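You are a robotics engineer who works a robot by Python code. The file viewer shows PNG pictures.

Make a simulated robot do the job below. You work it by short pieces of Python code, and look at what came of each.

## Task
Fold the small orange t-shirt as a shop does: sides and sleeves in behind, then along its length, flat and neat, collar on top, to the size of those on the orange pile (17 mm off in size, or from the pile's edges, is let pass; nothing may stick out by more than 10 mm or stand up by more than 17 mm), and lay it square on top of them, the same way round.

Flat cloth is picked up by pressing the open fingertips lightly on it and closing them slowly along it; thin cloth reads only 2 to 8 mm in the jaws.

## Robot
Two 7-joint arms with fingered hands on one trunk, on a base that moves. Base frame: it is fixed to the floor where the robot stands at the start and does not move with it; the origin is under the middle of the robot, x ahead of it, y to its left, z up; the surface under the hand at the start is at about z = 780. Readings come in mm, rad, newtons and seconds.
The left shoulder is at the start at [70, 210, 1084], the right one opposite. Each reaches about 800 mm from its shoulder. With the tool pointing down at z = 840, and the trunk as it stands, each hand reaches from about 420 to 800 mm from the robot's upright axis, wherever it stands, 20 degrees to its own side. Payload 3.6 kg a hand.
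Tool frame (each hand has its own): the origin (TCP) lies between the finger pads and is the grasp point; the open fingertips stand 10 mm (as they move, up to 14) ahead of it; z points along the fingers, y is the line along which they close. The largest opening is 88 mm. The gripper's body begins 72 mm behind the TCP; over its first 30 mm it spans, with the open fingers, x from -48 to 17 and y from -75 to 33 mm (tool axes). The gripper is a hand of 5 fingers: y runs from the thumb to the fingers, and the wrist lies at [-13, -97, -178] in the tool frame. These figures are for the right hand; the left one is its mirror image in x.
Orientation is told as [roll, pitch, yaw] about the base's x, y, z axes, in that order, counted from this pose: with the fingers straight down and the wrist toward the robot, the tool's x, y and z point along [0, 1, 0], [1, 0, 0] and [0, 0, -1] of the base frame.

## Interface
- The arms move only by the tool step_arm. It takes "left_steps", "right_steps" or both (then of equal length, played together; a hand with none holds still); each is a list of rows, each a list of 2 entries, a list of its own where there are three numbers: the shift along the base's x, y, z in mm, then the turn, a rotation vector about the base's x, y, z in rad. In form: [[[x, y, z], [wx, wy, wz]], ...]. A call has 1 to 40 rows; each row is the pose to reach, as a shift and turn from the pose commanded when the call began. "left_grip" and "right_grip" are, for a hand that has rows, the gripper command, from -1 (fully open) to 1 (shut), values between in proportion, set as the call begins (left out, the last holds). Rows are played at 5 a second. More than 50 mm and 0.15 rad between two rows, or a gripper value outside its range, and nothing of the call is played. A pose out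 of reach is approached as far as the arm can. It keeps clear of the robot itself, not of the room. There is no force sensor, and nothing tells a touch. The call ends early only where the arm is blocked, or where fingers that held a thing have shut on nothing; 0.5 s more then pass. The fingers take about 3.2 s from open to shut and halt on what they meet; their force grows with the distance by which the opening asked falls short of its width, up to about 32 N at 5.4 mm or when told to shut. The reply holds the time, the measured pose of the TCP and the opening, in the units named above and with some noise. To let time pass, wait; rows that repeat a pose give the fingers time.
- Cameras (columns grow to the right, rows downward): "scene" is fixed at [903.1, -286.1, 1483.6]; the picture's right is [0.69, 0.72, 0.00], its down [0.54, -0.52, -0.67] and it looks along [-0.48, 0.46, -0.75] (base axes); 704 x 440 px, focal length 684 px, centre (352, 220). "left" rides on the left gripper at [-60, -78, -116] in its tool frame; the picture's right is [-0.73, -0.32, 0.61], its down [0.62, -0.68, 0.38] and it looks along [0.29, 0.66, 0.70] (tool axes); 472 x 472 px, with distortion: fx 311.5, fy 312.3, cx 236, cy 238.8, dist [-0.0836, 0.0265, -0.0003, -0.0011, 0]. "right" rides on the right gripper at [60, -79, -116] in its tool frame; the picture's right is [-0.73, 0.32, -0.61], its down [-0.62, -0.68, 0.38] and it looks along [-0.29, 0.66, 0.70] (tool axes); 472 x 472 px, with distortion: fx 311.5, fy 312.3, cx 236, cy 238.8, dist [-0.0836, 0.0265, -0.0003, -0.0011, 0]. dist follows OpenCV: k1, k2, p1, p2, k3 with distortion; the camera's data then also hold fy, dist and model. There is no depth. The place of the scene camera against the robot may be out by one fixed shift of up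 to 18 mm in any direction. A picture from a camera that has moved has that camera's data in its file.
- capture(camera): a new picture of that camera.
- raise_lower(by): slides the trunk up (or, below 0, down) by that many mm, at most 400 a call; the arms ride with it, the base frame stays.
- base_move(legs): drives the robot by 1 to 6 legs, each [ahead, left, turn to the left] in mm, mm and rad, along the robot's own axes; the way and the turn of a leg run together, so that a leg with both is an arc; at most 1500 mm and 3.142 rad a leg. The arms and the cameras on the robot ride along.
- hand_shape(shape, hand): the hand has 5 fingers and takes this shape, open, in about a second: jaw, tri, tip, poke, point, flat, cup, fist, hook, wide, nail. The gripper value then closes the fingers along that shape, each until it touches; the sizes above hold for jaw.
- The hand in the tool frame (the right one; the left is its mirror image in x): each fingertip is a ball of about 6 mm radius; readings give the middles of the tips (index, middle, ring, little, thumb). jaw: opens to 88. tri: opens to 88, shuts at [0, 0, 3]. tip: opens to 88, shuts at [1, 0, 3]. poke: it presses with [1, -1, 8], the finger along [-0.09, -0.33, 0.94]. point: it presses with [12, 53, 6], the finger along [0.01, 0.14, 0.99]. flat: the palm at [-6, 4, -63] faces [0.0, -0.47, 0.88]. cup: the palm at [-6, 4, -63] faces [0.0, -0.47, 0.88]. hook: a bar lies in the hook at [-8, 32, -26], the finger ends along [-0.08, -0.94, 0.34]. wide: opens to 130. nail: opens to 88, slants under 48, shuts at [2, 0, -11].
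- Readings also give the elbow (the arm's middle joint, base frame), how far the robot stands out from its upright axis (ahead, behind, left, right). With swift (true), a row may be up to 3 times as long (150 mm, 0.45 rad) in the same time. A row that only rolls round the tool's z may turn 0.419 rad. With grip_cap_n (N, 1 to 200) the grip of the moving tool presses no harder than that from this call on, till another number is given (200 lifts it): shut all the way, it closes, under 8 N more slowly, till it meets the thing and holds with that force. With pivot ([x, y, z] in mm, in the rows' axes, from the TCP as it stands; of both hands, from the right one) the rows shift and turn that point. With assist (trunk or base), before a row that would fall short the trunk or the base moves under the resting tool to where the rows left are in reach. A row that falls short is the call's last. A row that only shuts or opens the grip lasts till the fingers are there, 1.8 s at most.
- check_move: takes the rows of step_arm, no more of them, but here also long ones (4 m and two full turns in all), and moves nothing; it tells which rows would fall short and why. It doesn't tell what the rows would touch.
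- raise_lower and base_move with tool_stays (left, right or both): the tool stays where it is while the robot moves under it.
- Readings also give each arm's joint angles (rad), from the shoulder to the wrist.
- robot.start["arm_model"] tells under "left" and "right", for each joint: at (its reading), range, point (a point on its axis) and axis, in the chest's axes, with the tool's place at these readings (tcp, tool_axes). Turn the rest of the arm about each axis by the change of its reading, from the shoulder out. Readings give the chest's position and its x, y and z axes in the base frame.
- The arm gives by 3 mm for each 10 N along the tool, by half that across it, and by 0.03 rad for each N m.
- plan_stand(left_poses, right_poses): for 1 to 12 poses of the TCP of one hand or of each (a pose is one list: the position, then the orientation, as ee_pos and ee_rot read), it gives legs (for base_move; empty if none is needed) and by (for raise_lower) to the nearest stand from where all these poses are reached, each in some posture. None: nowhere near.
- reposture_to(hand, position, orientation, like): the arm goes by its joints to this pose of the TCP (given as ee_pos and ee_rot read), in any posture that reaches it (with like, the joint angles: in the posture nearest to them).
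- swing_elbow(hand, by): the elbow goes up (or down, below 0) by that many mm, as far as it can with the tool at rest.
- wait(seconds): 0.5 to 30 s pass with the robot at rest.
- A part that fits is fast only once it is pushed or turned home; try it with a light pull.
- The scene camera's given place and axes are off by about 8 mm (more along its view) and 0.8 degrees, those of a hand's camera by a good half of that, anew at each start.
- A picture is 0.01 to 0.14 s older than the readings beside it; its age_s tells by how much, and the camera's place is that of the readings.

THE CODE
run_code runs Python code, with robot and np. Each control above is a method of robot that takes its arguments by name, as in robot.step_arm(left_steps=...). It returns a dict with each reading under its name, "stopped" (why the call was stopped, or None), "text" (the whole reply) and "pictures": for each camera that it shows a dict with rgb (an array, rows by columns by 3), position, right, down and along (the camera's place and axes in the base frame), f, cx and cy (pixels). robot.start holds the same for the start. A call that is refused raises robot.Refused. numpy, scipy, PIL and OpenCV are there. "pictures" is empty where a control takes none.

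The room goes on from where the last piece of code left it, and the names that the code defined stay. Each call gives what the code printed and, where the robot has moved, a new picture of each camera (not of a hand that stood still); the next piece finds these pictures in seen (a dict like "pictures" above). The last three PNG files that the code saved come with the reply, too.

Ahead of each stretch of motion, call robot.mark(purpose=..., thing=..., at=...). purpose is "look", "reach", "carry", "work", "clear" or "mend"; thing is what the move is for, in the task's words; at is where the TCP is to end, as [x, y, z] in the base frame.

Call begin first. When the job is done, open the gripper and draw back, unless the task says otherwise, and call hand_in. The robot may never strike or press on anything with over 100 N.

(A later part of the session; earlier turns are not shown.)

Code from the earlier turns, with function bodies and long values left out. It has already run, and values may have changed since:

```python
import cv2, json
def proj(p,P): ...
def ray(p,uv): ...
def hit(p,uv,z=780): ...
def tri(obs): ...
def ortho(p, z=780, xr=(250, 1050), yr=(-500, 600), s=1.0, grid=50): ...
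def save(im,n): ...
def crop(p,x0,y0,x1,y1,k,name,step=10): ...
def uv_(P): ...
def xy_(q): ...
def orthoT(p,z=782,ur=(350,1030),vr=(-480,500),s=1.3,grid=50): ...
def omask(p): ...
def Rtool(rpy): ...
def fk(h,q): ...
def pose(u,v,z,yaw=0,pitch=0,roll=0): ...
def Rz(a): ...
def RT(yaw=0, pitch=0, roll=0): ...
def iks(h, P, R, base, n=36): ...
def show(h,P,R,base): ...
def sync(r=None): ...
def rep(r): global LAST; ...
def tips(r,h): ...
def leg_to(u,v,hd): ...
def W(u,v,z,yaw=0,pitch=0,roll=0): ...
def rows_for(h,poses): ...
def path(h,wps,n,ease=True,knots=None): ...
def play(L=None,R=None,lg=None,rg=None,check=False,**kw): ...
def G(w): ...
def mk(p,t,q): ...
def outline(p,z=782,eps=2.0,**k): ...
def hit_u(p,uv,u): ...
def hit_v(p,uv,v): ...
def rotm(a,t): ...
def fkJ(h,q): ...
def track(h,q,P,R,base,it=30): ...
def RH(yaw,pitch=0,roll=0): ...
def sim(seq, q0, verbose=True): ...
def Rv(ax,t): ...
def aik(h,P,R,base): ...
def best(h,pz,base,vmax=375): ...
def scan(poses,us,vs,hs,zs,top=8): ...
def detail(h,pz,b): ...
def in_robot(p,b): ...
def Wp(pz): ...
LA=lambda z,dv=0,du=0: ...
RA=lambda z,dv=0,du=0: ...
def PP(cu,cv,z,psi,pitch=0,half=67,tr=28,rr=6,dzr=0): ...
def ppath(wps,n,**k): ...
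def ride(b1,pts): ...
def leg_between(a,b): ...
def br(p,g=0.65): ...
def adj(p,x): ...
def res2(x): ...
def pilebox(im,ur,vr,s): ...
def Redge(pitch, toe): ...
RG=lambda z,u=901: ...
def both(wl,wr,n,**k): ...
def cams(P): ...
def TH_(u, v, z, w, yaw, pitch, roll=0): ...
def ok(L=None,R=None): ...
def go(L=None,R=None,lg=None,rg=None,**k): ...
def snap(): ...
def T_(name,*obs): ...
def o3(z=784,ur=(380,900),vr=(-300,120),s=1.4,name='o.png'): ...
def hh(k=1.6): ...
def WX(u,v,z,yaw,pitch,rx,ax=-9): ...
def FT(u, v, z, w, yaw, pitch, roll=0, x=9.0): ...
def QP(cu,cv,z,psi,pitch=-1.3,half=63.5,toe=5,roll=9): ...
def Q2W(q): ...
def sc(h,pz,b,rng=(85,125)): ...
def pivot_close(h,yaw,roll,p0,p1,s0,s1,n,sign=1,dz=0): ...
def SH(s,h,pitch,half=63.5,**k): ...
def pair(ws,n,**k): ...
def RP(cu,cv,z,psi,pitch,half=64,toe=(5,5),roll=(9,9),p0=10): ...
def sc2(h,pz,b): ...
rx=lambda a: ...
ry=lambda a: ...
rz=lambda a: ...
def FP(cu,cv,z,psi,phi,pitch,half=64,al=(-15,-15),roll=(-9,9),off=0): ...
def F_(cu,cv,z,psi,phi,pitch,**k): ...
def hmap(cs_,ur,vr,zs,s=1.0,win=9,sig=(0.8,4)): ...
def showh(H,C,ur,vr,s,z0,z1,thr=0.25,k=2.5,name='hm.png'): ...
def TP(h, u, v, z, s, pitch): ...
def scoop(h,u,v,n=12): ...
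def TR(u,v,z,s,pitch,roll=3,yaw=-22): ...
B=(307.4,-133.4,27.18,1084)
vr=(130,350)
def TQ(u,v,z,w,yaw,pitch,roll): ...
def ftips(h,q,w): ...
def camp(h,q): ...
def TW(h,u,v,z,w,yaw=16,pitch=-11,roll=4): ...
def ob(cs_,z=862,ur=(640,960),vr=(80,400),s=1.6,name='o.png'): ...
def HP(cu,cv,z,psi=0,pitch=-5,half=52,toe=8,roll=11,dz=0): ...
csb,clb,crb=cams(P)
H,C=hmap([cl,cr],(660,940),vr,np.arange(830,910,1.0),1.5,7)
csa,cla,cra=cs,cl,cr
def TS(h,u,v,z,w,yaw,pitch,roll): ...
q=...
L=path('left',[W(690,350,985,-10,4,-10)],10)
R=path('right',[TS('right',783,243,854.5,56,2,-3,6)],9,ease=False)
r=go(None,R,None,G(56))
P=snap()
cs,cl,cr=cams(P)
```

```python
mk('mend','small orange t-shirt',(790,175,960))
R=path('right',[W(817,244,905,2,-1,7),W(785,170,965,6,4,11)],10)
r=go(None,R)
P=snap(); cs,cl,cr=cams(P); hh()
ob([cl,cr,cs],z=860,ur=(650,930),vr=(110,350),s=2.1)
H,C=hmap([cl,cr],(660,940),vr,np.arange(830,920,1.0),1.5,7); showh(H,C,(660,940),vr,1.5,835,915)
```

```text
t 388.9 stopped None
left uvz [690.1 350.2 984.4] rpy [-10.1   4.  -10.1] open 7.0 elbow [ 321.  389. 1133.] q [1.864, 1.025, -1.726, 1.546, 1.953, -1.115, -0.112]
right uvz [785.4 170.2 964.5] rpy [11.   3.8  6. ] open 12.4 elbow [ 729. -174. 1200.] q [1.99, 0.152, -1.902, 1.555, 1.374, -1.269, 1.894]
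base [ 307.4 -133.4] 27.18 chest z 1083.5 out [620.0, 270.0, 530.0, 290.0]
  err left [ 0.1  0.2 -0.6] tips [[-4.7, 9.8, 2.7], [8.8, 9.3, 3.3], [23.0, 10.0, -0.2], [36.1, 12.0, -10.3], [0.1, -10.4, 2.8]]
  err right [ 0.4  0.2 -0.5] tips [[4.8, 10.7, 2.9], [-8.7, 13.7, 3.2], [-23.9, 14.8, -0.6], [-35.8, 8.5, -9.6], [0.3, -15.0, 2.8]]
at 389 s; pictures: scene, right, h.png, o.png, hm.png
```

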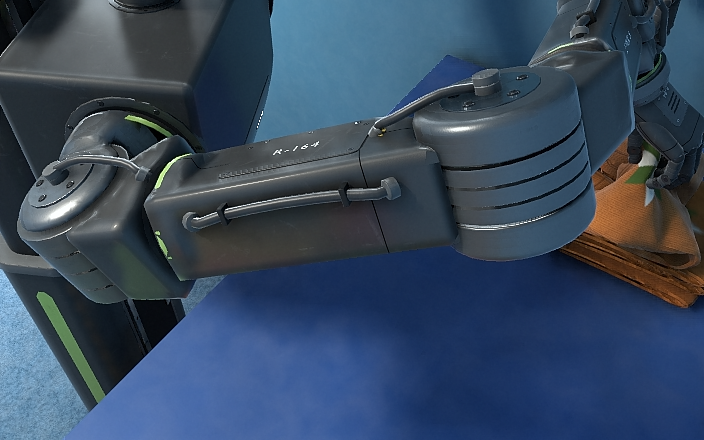

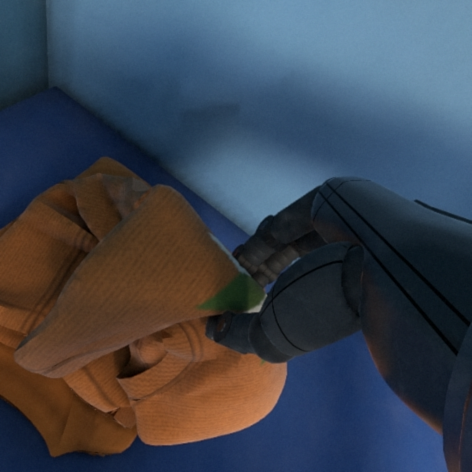

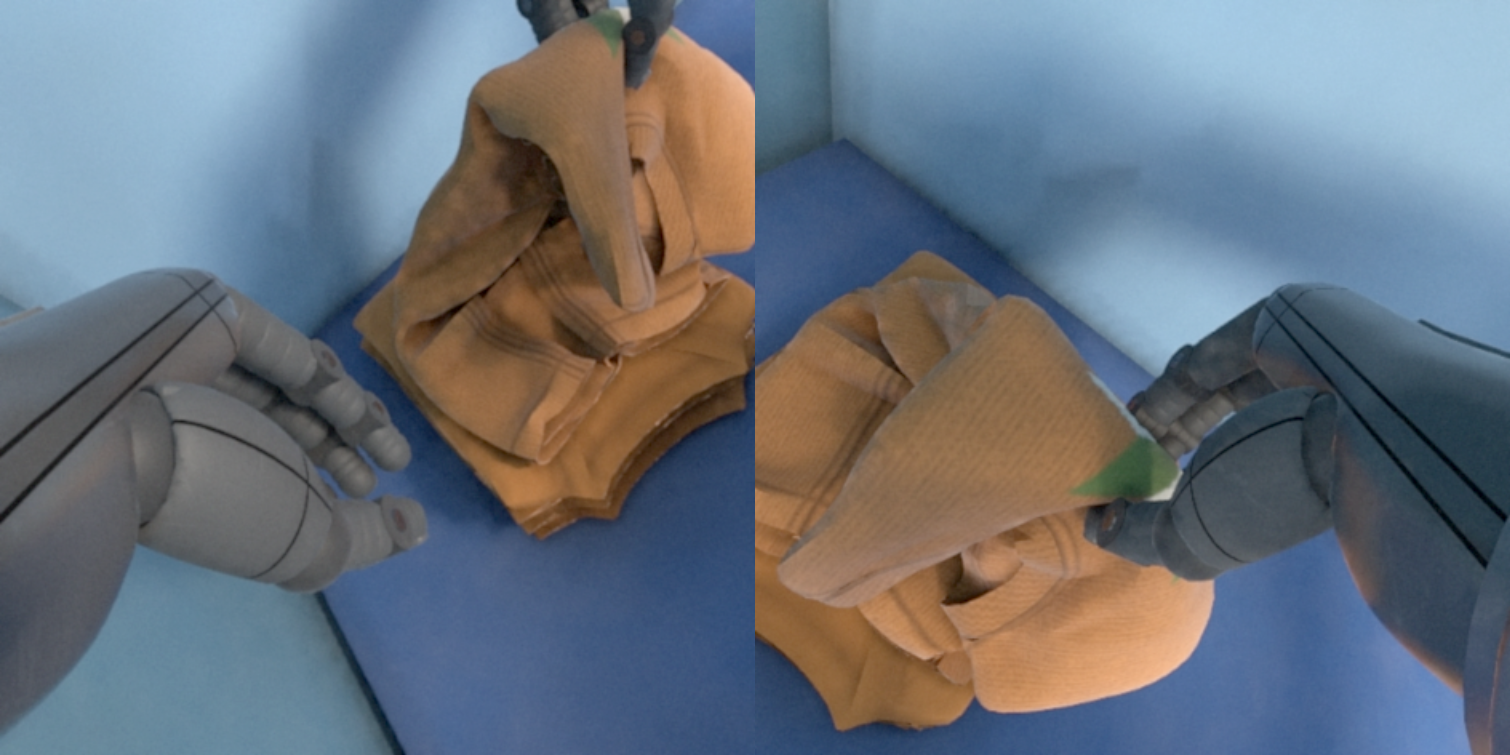

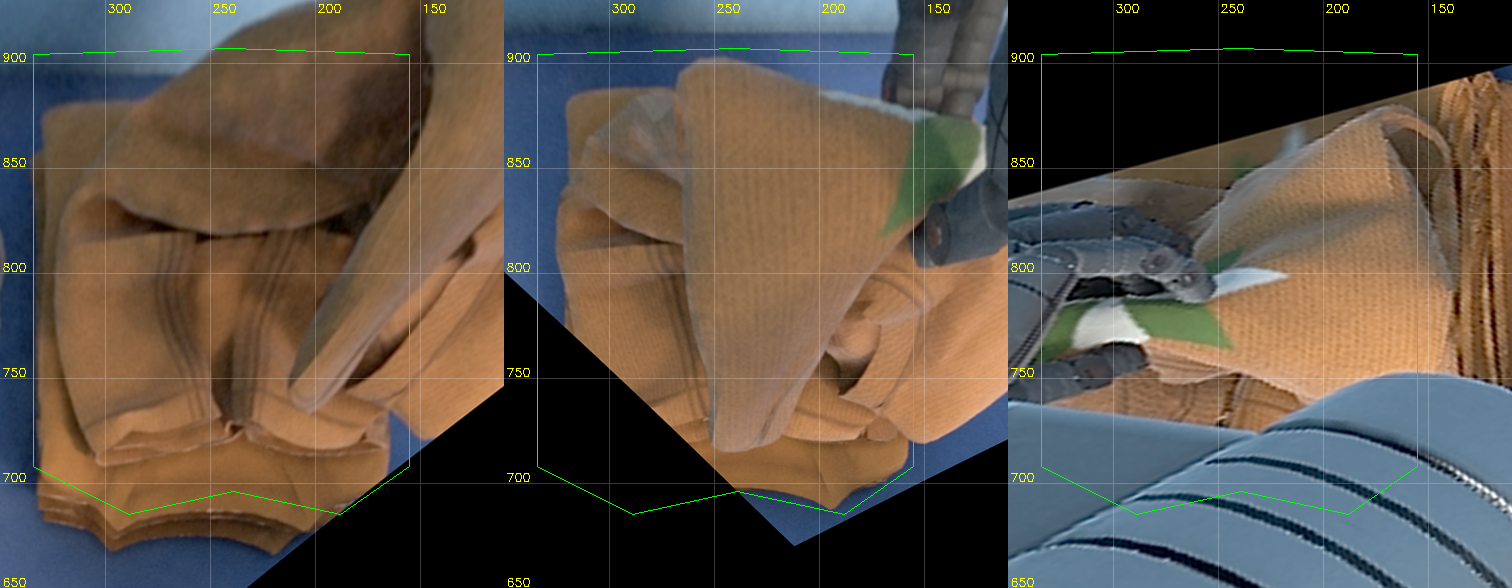

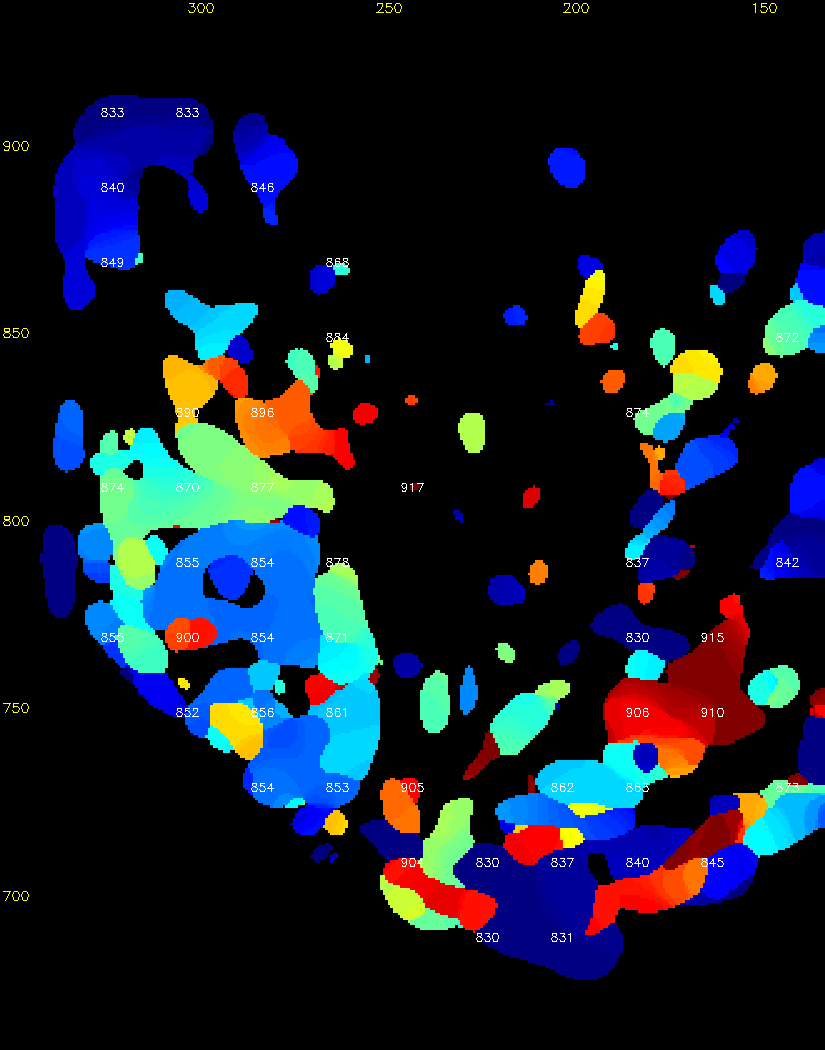

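```python
crop(br(cl),200,0,472,340,3,'a.png'); crop(br(cr),0,140,330,472,3,'b.png'); crop(br(cs),540,90,704,320,4.3,'c.png')
T_('L wing tip',(cl,(398,192)),(cr,(20,360)))
T_('L wing apex',(cl,(296,56)),(cr,(160,185)))
T_('R wing tip',(cl,(437,160)),(cr,(140,440)))
for z in (846,854): print(z,uv_(hit(cl,np.array([[338,288.],[385,224],[452,172],[248,215],[250,175]]),z)).round(0).tolist())
```

```text
L wing tip [714.4 234.3 914.9] [[-3.2, -0.4], [-0.8, 4.4]]
L wing apex [791.9 228.7 993.1] [[-0.6, -0.3], [-0.2, 1.1]]
R wing tip [725.6 162.8 869. ] [[13.7, -2.5], [-2.6, -17.0]]
846 [[716.0, 302.0, 846.0], [731.0, 233.0, 846.0], [725.0, 159.0, 846.0], [845.0, 316.0, 846.0], [890.0, 282.0, 846.0]]
854 [[713.0, 302.0, 854.0], [728.0, 235.0, 854.0], [722.0, 164.0, 854.0], [838.0, 316.0, 854.0], [881.0, 283.0, 854.0]]
at 389 s; pictures: a.png, b.png, c.png
```

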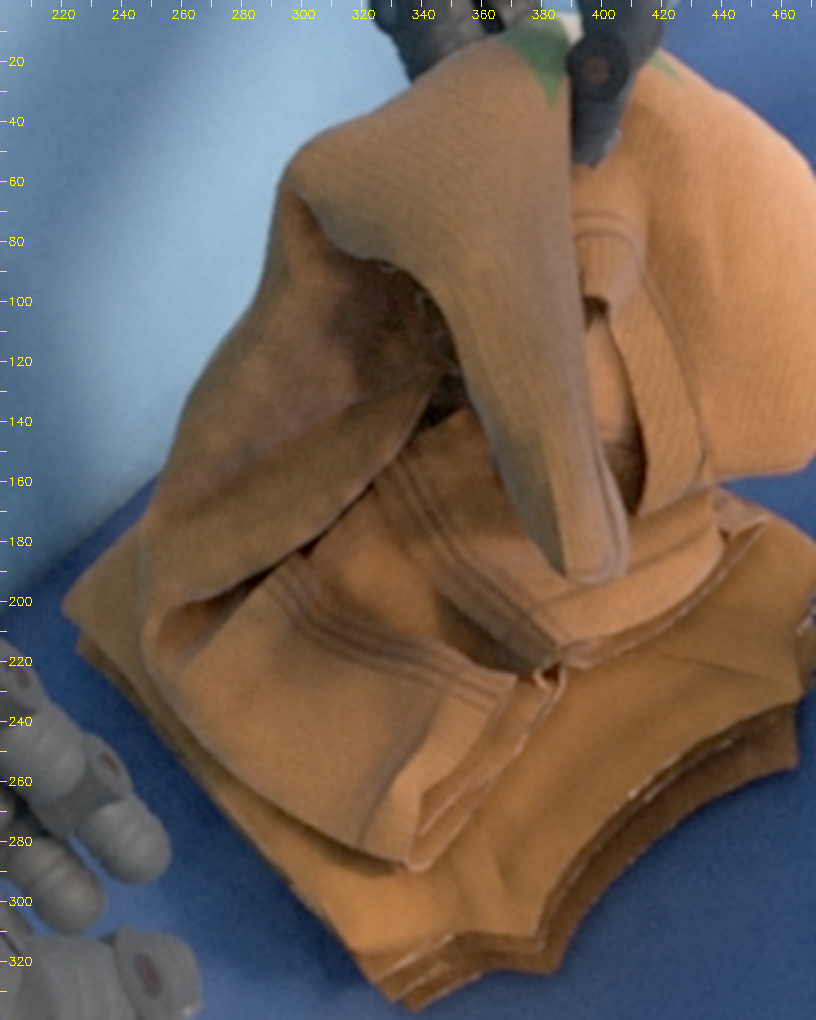

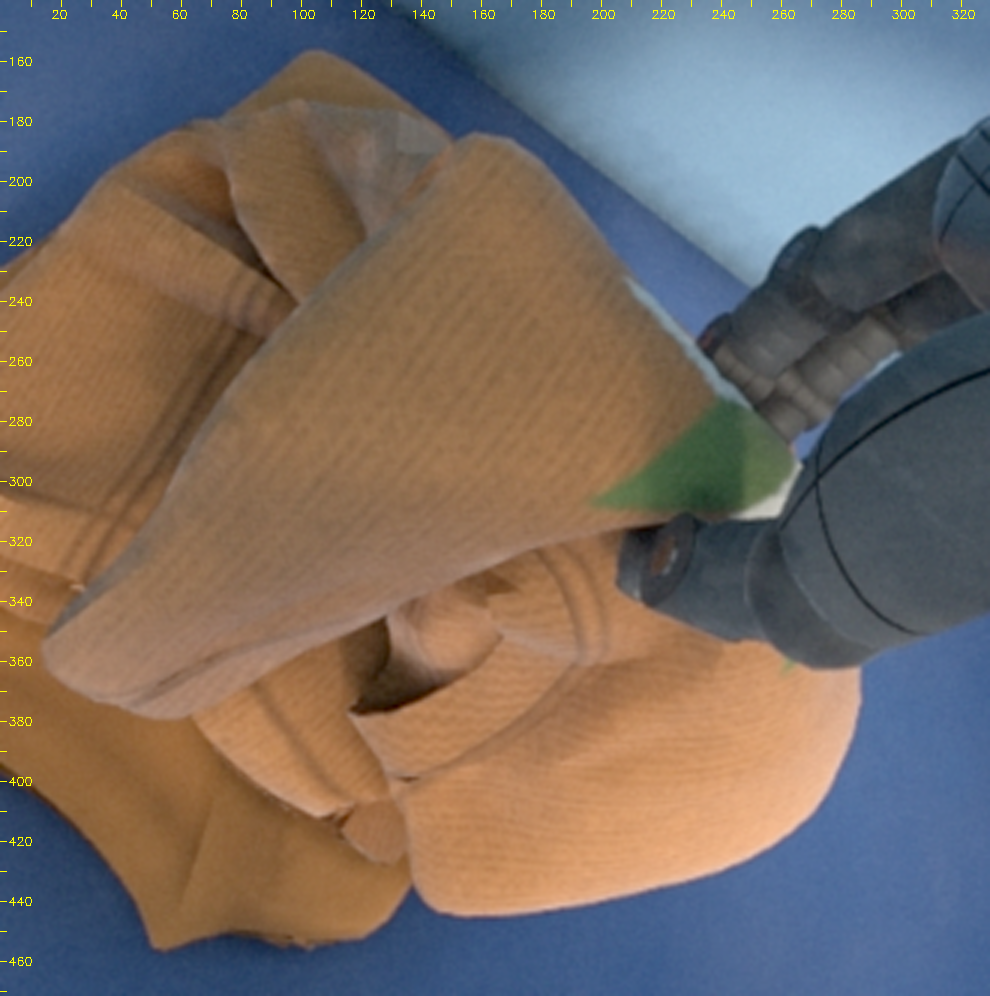

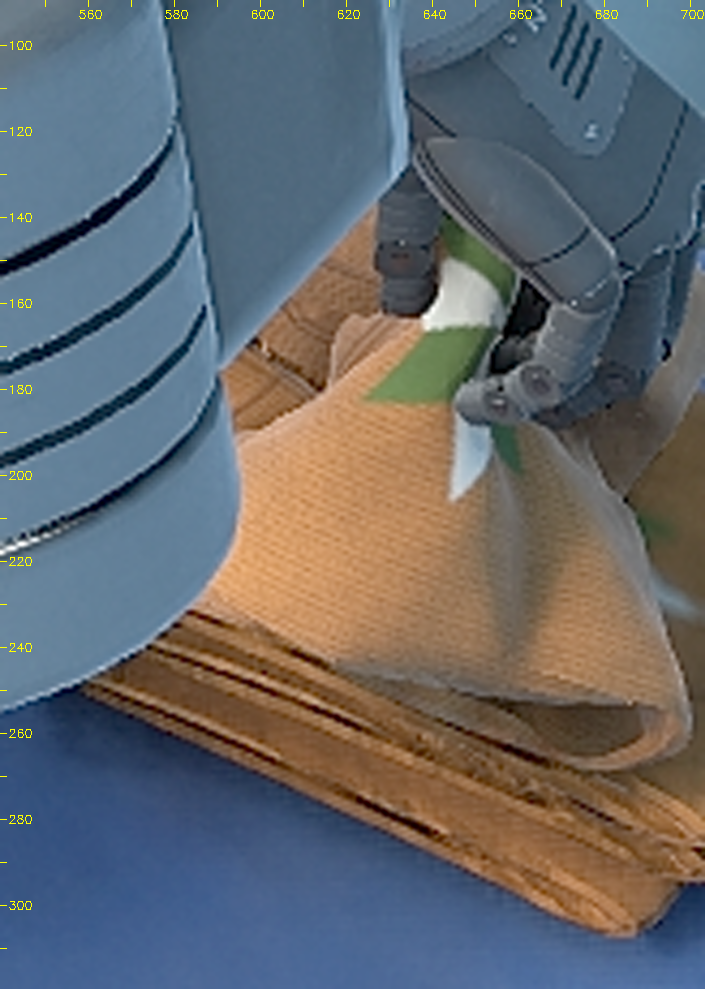

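```python
mk('mend','small orange t-shirt',(866,241,905))
R=path('right',[W(815,232,968,6,2,10),W(862,241,945,6,0,10),W(866,241,915,6,0,10)],12)
r=go(None,R)
P=snap(); cs,cl,cr=cams(P); hh()
ob([cl,cr,cs],z=856,ur=(650,950),vr=(110,350),s=2.1)
```

```text
t 392.0 stopped None
left uvz [689.9 350.2 984.6] rpy [-10.    3.9 -10.1] open 7.0 elbow [ 321.  389. 1133.] q [1.864, 1.026, -1.728, 1.548, 1.953, -1.114, -0.11]
right uvz [866.  241.2 914.2] rpy [10.1  0.   6.1] open 10.2 elbow [ 712. -101. 1111.] q [1.677, -0.082, -1.763, 0.929, 1.14, -1.223, 1.56]
base [ 307.4 -133.4] 27.18 chest z 1084.2 out [700.0, 270.0, 530.0, 270.0]
  err left [-0.1  0.2 -0.4] tips [[-4.7, 9.8, 2.7], [8.8, 9.3, 3.3], [23.0, 10.0, -0.2], [36.1, 12.0, -10.3], [0.1, -10.4, 2.8]]
  err right [-0.   0.2 -0.8] tips [[5.3, 10.6, 2.6], [-9.2, 12.2, 2.8], [-23.9, 14.8, -0.6], [-35.5, 6.9, -10.0], [0.0, -13.4, 2.4]]
at 392 s; pictures: scene, right, h.png, o.png
```

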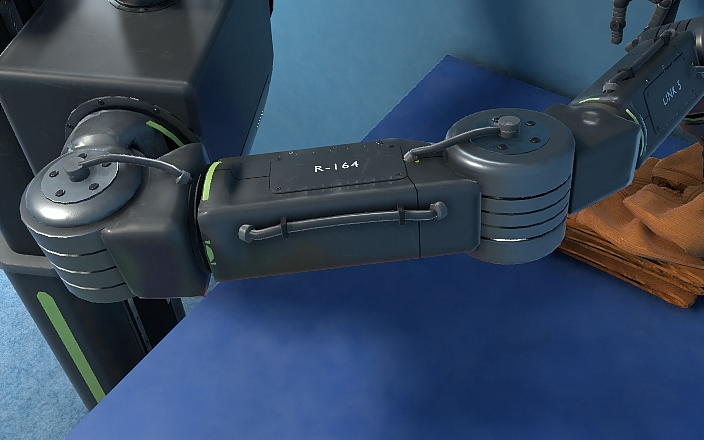

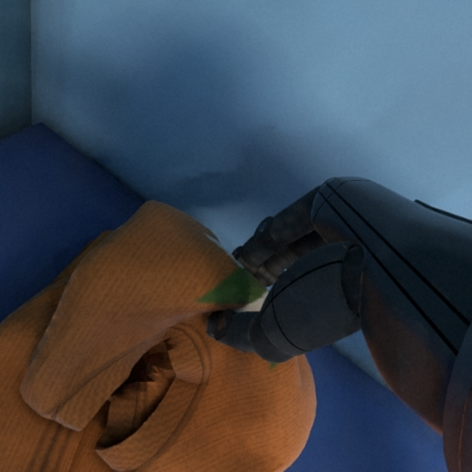

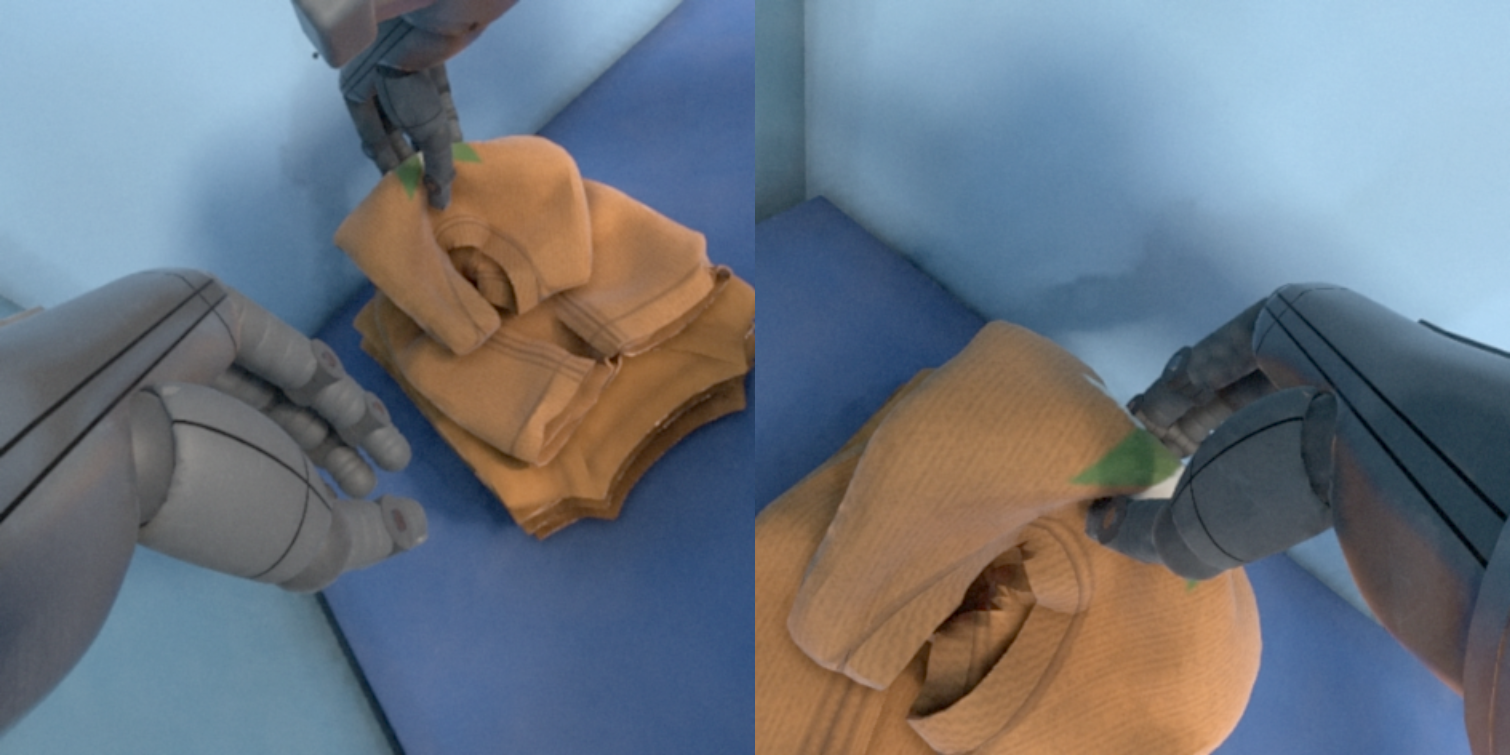

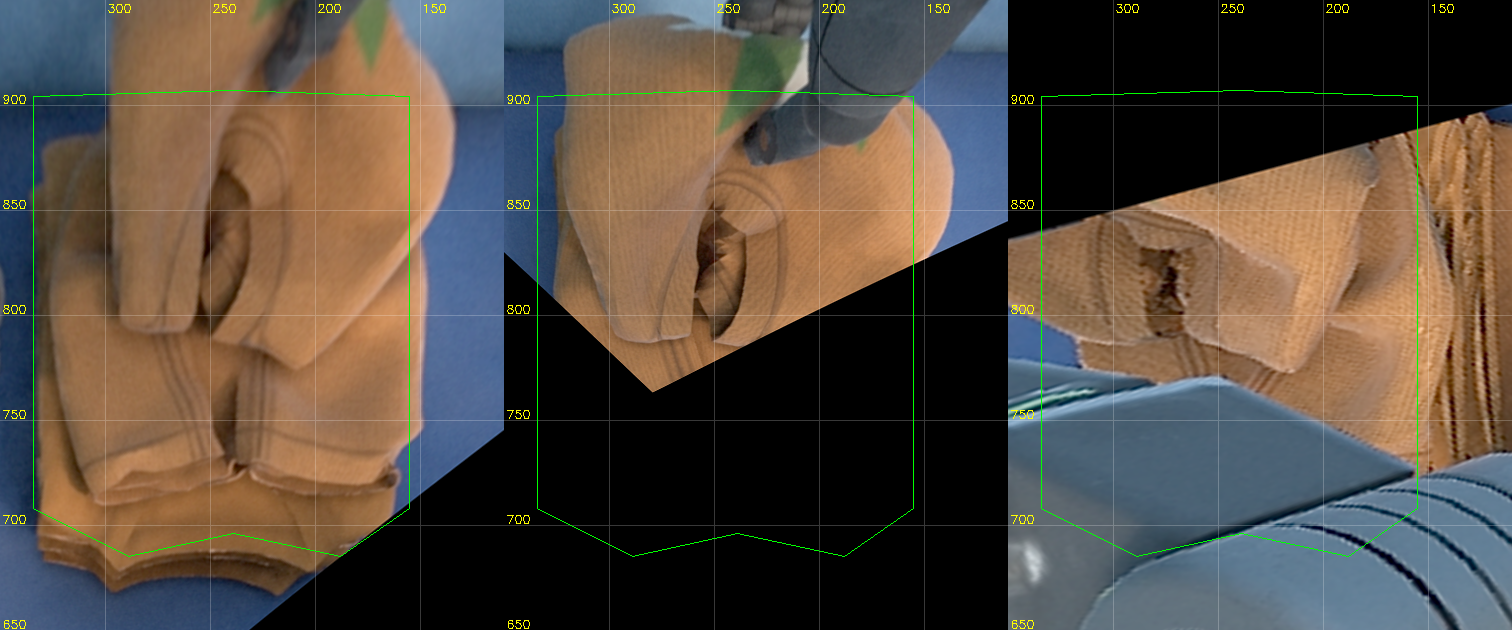

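```python
R=path('right',[W(868,241,888,6,0,10)],4)
r=go(None,R)
mk('clear','small orange t-shirt',(800,175,965))
R=path('right',[W(858,241,890,6,0,10)],5,ease=False)
R2=[W(856,241,900,6,0,10),W(854,241,918,6,1,10),W(850,238,940,6,1,10),W(840,228,960,6,2,10),W(826,212,972,6,3,10),W(810,194,975,6,3,10),W(797,180,972,6,3,11),W(790,173,968,6,3,11),W(788,170,965,6,3,11)]
r=go(None,R+R2,None,-1)
P=snap(); cs,cl,cr=cams(P); hh()
ob([cl,cr,cs],z=866,ur=(650,950),vr=(110,350),s=2.1)
H,C=hmap([cl,cr],(660,940),vr,np.arange(830,930,1.0),1.5,7); showh(H,C,(660,940),vr,1.5,835,925)
```

```text
t 393.4 stopped None
left uvz [689.8 350.2 984.4] rpy [-10.1   4.  -10.1] open 7.0 elbow [ 321.  389. 1135.] q [1.859, 1.028, -1.73, 1.552, 1.95, -1.108, -0.112]
right uvz [868.4 241.5 887.8] rpy [10.   0.   6.1] open 10.4 elbow [ 713. -100. 1086.] q [1.578, -0.082, -1.686, 0.908, 1.014, -1.227, 1.552]
base [ 307.4 -133.4] 27.18 chest z 1087.1 out [710.0, 270.0, 530.0, 270.0]
  err left [-0.2  0.2 -0.6] tips [[-4.7, 9.8, 2.7], [8.8, 9.3, 3.3], [23.0, 10.0, -0.2], [36.1, 12.0, -10.3], [0.1, -10.4, 2.8]]
  err right [ 0.4  0.5 -0.2] tips [[5.4, 8.6, 2.9], [-9.2, 12.2, 2.8], [-23.9, 14.8, -0.6], [-35.5, 6.9, -10.0], [0.0, -13.4, 2.4]]
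t 396.8 stopped None
left uvz [690.1 350.  984.7] rpy [-10.    4.  -10.2] open 7.0 elbow [ 321.  389. 1134.] q [1.862, 1.026, -1.728, 1.548, 1.953, -1.112, -0.112]
right uvz [788.5 169.5 964.6] rpy [10.9  2.9  6. ] open 81.3 elbow [ 732. -175. 1197.] q [1.97, 0.159, -1.885, 1.559, 1.337, -1.286, 1.895]
base [ 307.4 -133.4] 27.18 chest z 1085.3 out [620.0, 270.0, 530.0, 290.0]
  err left [ 0.1  0.  -0.3] tips [[-4.7, 9.8, 2.7], [8.8, 9.3, 3.3], [23.0, 10.0, -0.2], [36.1, 12.0, -10.3], [0.1, -10.4, 2.8]]
  err right [ 0.5 -0.5 -0.4] tips [[5.3, 49.0, 2.2], [-10.3, 49.6, 2.9], [-23.3, 50.0, -0.2], [-36.2, 46.8, -14.8], [0.5, -49.5, 0.8]]
at 397 s; pictures: scene, right, h.png, o.png, hm.png
```

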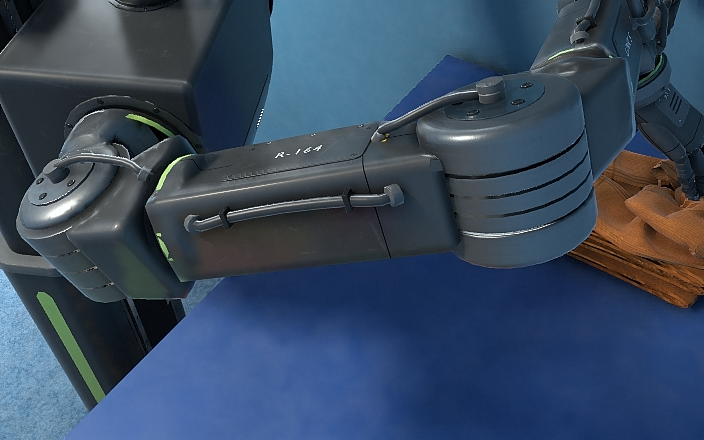

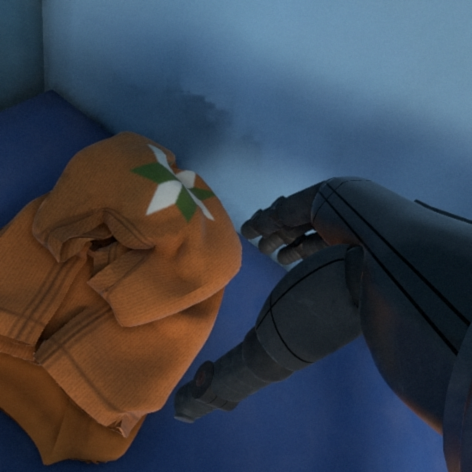

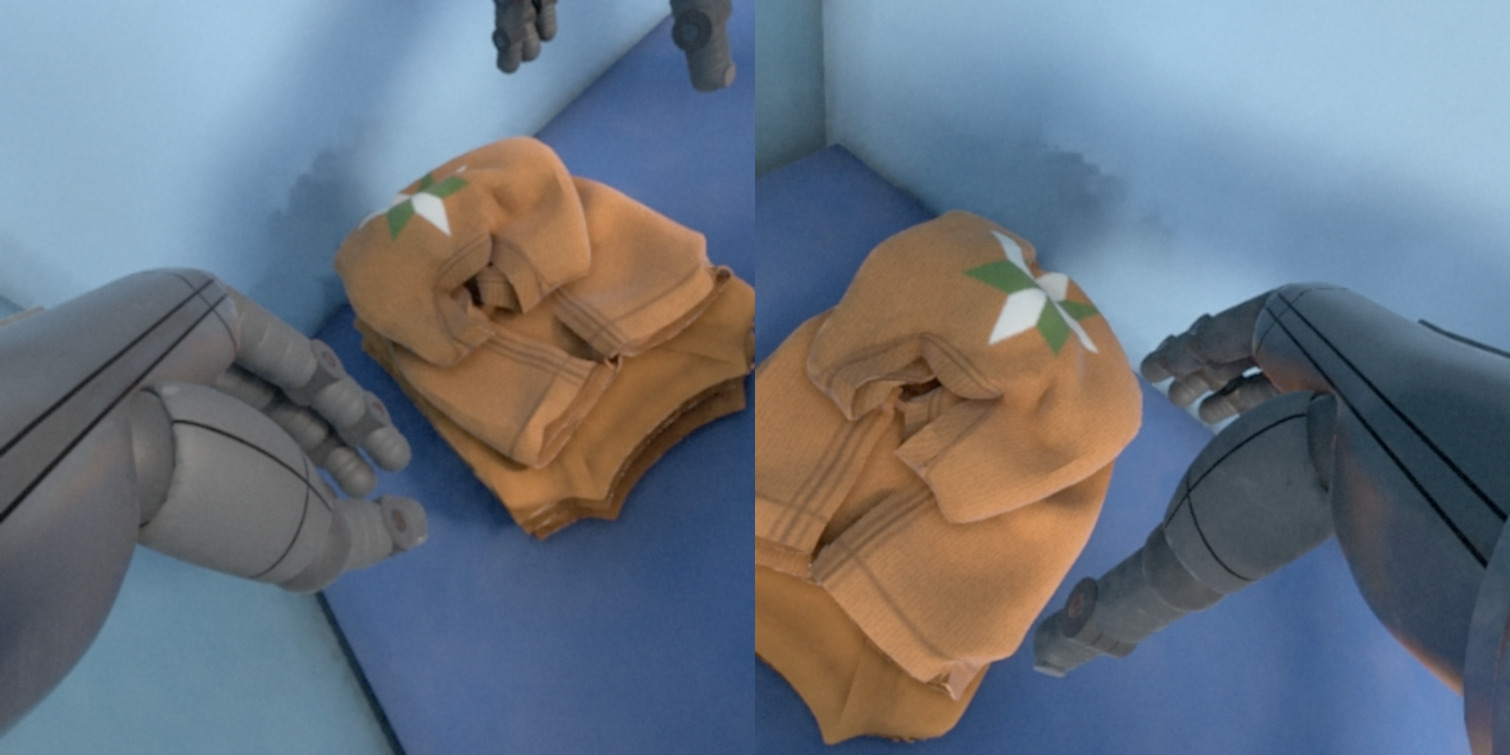

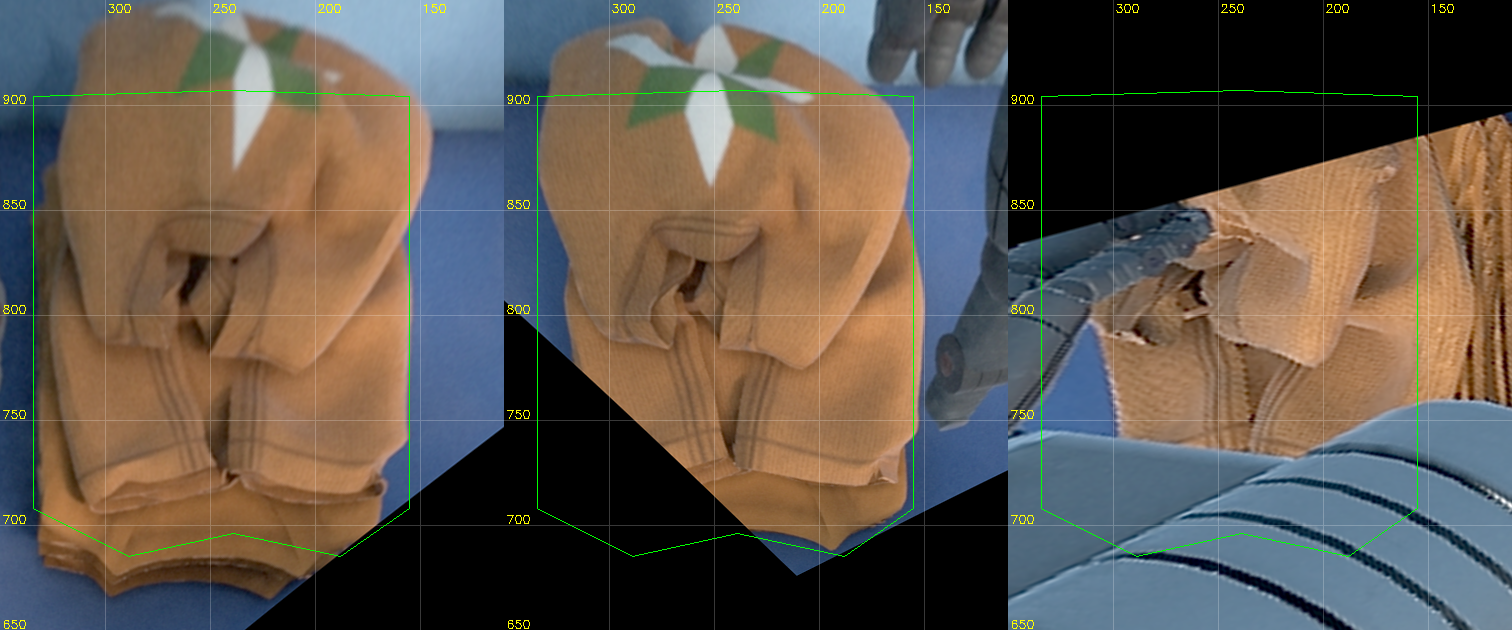

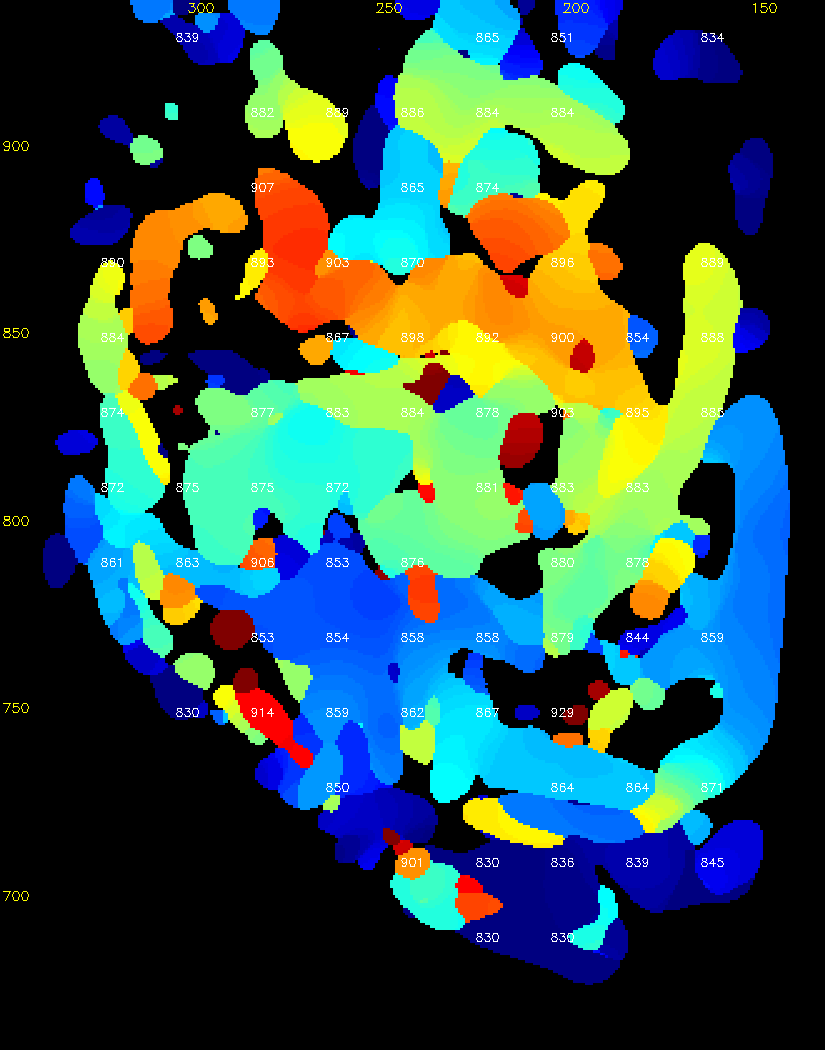

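```python
def FM(h,u,v,z,w,yaw,pitch,roll):  # pose by the middle fingertip; yaw/roll given as toe-in / outward lean
    s=1 if h=='right' else -1
    Rm=RT(s*yaw,pitch,s*roll); return (np.array([u,v,z])-Rm@np.array([-9.5*s,w/2+6,3.0]),Rm)
def FW(*a): return Q2W(FM(*a))
a=FM('left',733,282,851,50,24,3,6); b=FM('right',738,199,851,50,24,3,6)
print(camp('left',a).round(0),camp('right',b).round(0)); print(ftips('left',a,50).round(0).tolist()); print(ftips('right',b,50).round(0).tolist()); detail('left',a,B); detail('right',b,B)
mk('mend','hem of the small orange t-shirt',tuple(a[0]))
L=path('left',[FW('left',728,292,925,50,22,3,6),FW('left',733,282,880,50,24,3,6)],10)
R=path('right',[FW('right',738,195,925,50,22,3,6),FW('right',738,199,880,50,24,3,6)],10)
r=go(L,R,G(50),G(50))
P=snap(); csa,cla,cra=cams(P)
L=path('left',[FW('left',733,282,851,50,24,3,6)],5); R=path('right',[FW('right',738,199,851.5,50,24,3,6)],5)
r=go(L,R)
P=snap(); cs,cl,cr=cams(P)
save(cv2.resize(np.vstack([np.hstack([br(cla)['rgb'],br(cra)['rgb']]),np.hstack([br(cl)['rgb'],br(cr)['rgb']])]),None,fx=1.5,fy=1.5),'h.png')
```

```text
[616. 272. 982.] [621. 209. 982.]
[[727.0, 269.0, 852.0], [733.0, 282.0, 851.0], [739.0, 295.0, 853.0], [746.0, 307.0, 862.0], [672.0, 299.0, 856.0]]
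[[732.0, 212.0, 852.0], [738.0, 199.0, 851.0], [744.0, 186.0, 853.0], [751.0, 174.0, 862.0], [677.0, 182.0, 856.0]]
   left d=451 best 0.59@100 ok (np.int64(65), np.int64(125)) m110 0.46 q110 [ 1.8  0.9 -2.1  1.6  2.  -0.7 -0.4] elbow v max 383 @110 377
   right d=457 best 0.36@125 ok (np.int64(105), np.int64(155)) m110 0.19 q110 [ 1.7  0.  -1.9  1.6  1.1 -1.2  1.8] 
t 399.5 stopped None
left uvz [701.3 286.1 885.2] rpy [ -5.9   3.  -23.7] open 49.3 elbow [ 344.  389. 1102.] q [1.695, 0.967, -1.791, 1.693, 1.854, -0.88, -0.229]
right uvz [706.6 194.4 885.2] rpy [ 6.   3.  23.9] open 50.2 elbow [ 718. -132. 1175.] q [1.906, 0.012, -1.981, 1.655, 1.237, -1.145, 1.873]
base [ 307.4 -133.4] 27.18 chest z 1084.1 out [600.0, 270.0, 520.0, 270.0]
  err left [ 0.1 -0.1 -0.4] tips [[-5.3, 30.9, 2.4], [9.3, 30.7, 2.8], [23.0, 31.8, 0.8], [36.2, 33.2, -9.9], [0.6, -31.6, 1.7]]
  err right [ 0.4 -0.4 -0.4] tips [[4.9, 31.4, 3.8], [-10.0, 30.8, 3.0], [-23.4, 30.7, 0.1], [-35.6, 33.4, -9.7], [0.9, -31.2, 3.2]]
t 401.1 stopped None
left uvz [701.3 286.  858.2] rpy [ -5.9   2.7 -24.2] open 49.1 elbow [ 347.  388. 1090.] q [1.632, 0.96, -1.794, 1.677, 1.836, -0.829, -0.262]
right uvz [706.6 194.4 859. ] rpy [ 6.   2.7 23.9] open 50.2 elbow [ 720. -126. 1158.] q [1.854, -0.003, -2.012, 1.644, 1.173, -1.129, 1.911]
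base [ 307.4 -133.4] 27.18 chest z 1084.3 out [600.0, 270.0, 520.0, 270.0]
  err left [ 0.1 -0.2  1.6] tips [[-5.3, 30.9, 2.4], [9.3, 30.7, 2.8], [23.0, 31.8, 0.8], [36.2, 33.2, -9.9], [0.6, -31.6, 1.7]]
  err right [ 0.4 -0.4  1.9] tips [[4.9, 31.4, 3.8], [-8.6, 30.8, 3.1], [-23.4, 30.7, 0.1], [-35.6, 33.4, -9.7], [0.9, -31.2, 3.2]]
at 401 s; pictures: scene, right, left, h.png
```

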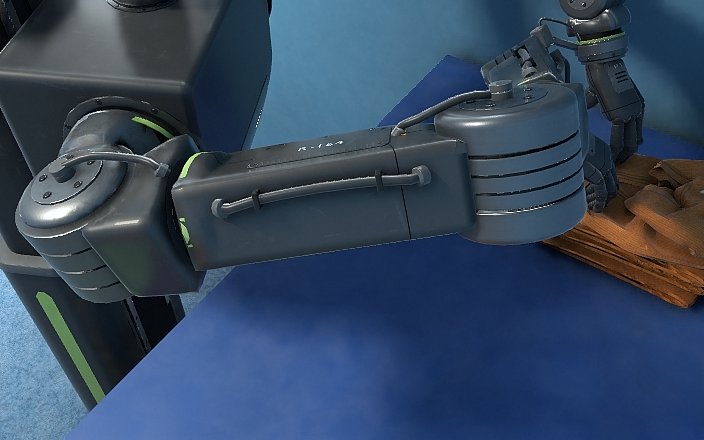

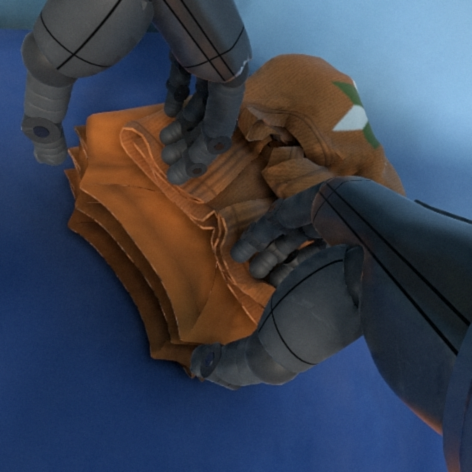

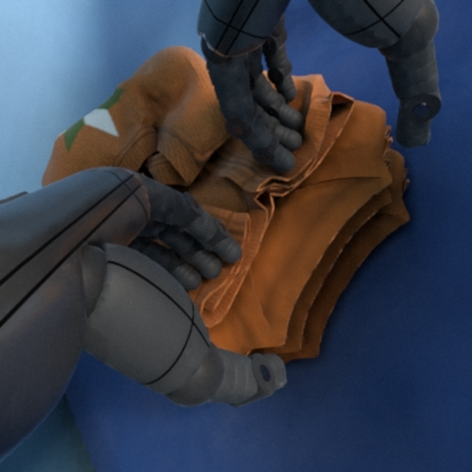

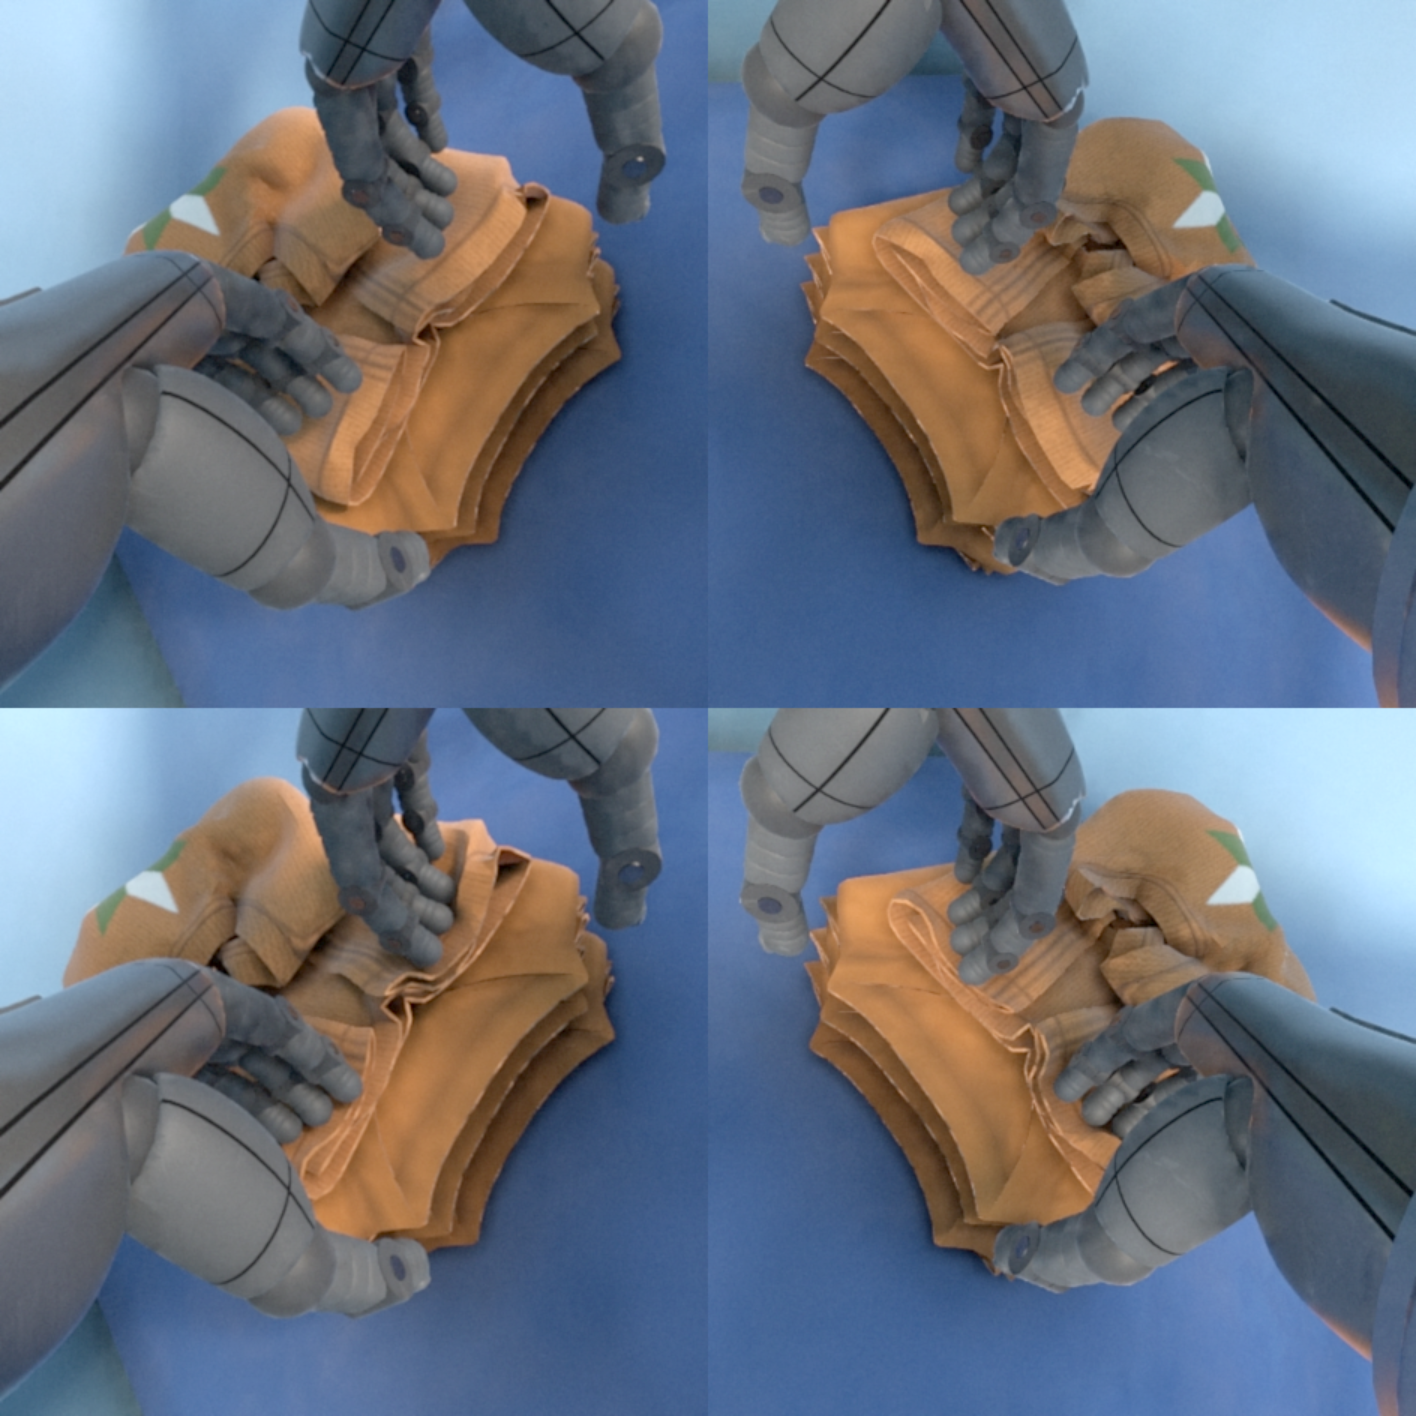

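```python
csa,cla,cra=cs,cl,cr
L=path('left',[FW('left',732,296,851,50,24,3,6)],5)
r=go(L,None)
P=snap(); cs,cl,cr=cams(P); hh()
ob([cra,cr,cl],z=848,ur=(660,860),vr=(130,350),s=2.3)
```

```text
t 402.7 stopped None
left uvz [700.5 298.6 858.5] rpy [ -6.    2.5 -24.4] open 50.2 elbow [ 344.  389. 1087.] q [1.616, 0.97, -1.775, 1.639, 1.871, -0.848, -0.325]
right uvz [706.5 194.1 859.3] rpy [ 6.   2.6 23.9] open 50.3 elbow [ 720. -126. 1158.] q [1.854, -0.005, -2.012, 1.642, 1.173, -1.129, 1.909]
base [ 307.4 -133.4] 27.18 chest z 1084.1 out [600.0, 270.0, 520.0, 270.0]
  err left [ 0.3 -1.5  1.9] tips [[-5.3, 30.9, 2.4], [8.9, 31.8, 2.3], [23.0, 31.8, 0.8], [36.2, 33.2, -9.9], [0.6, -31.6, 1.7]]
  err right [ 0.3 -0.8  2.2] tips [[4.9, 31.4, 3.8], [-9.3, 31.9, 3.2], [-24.2, 32.5, -0.1], [-35.6, 33.4, -9.7], [0.9, -31.2, 3.2]]
at 403 s; pictures: scene, left, h.png, o.png
```

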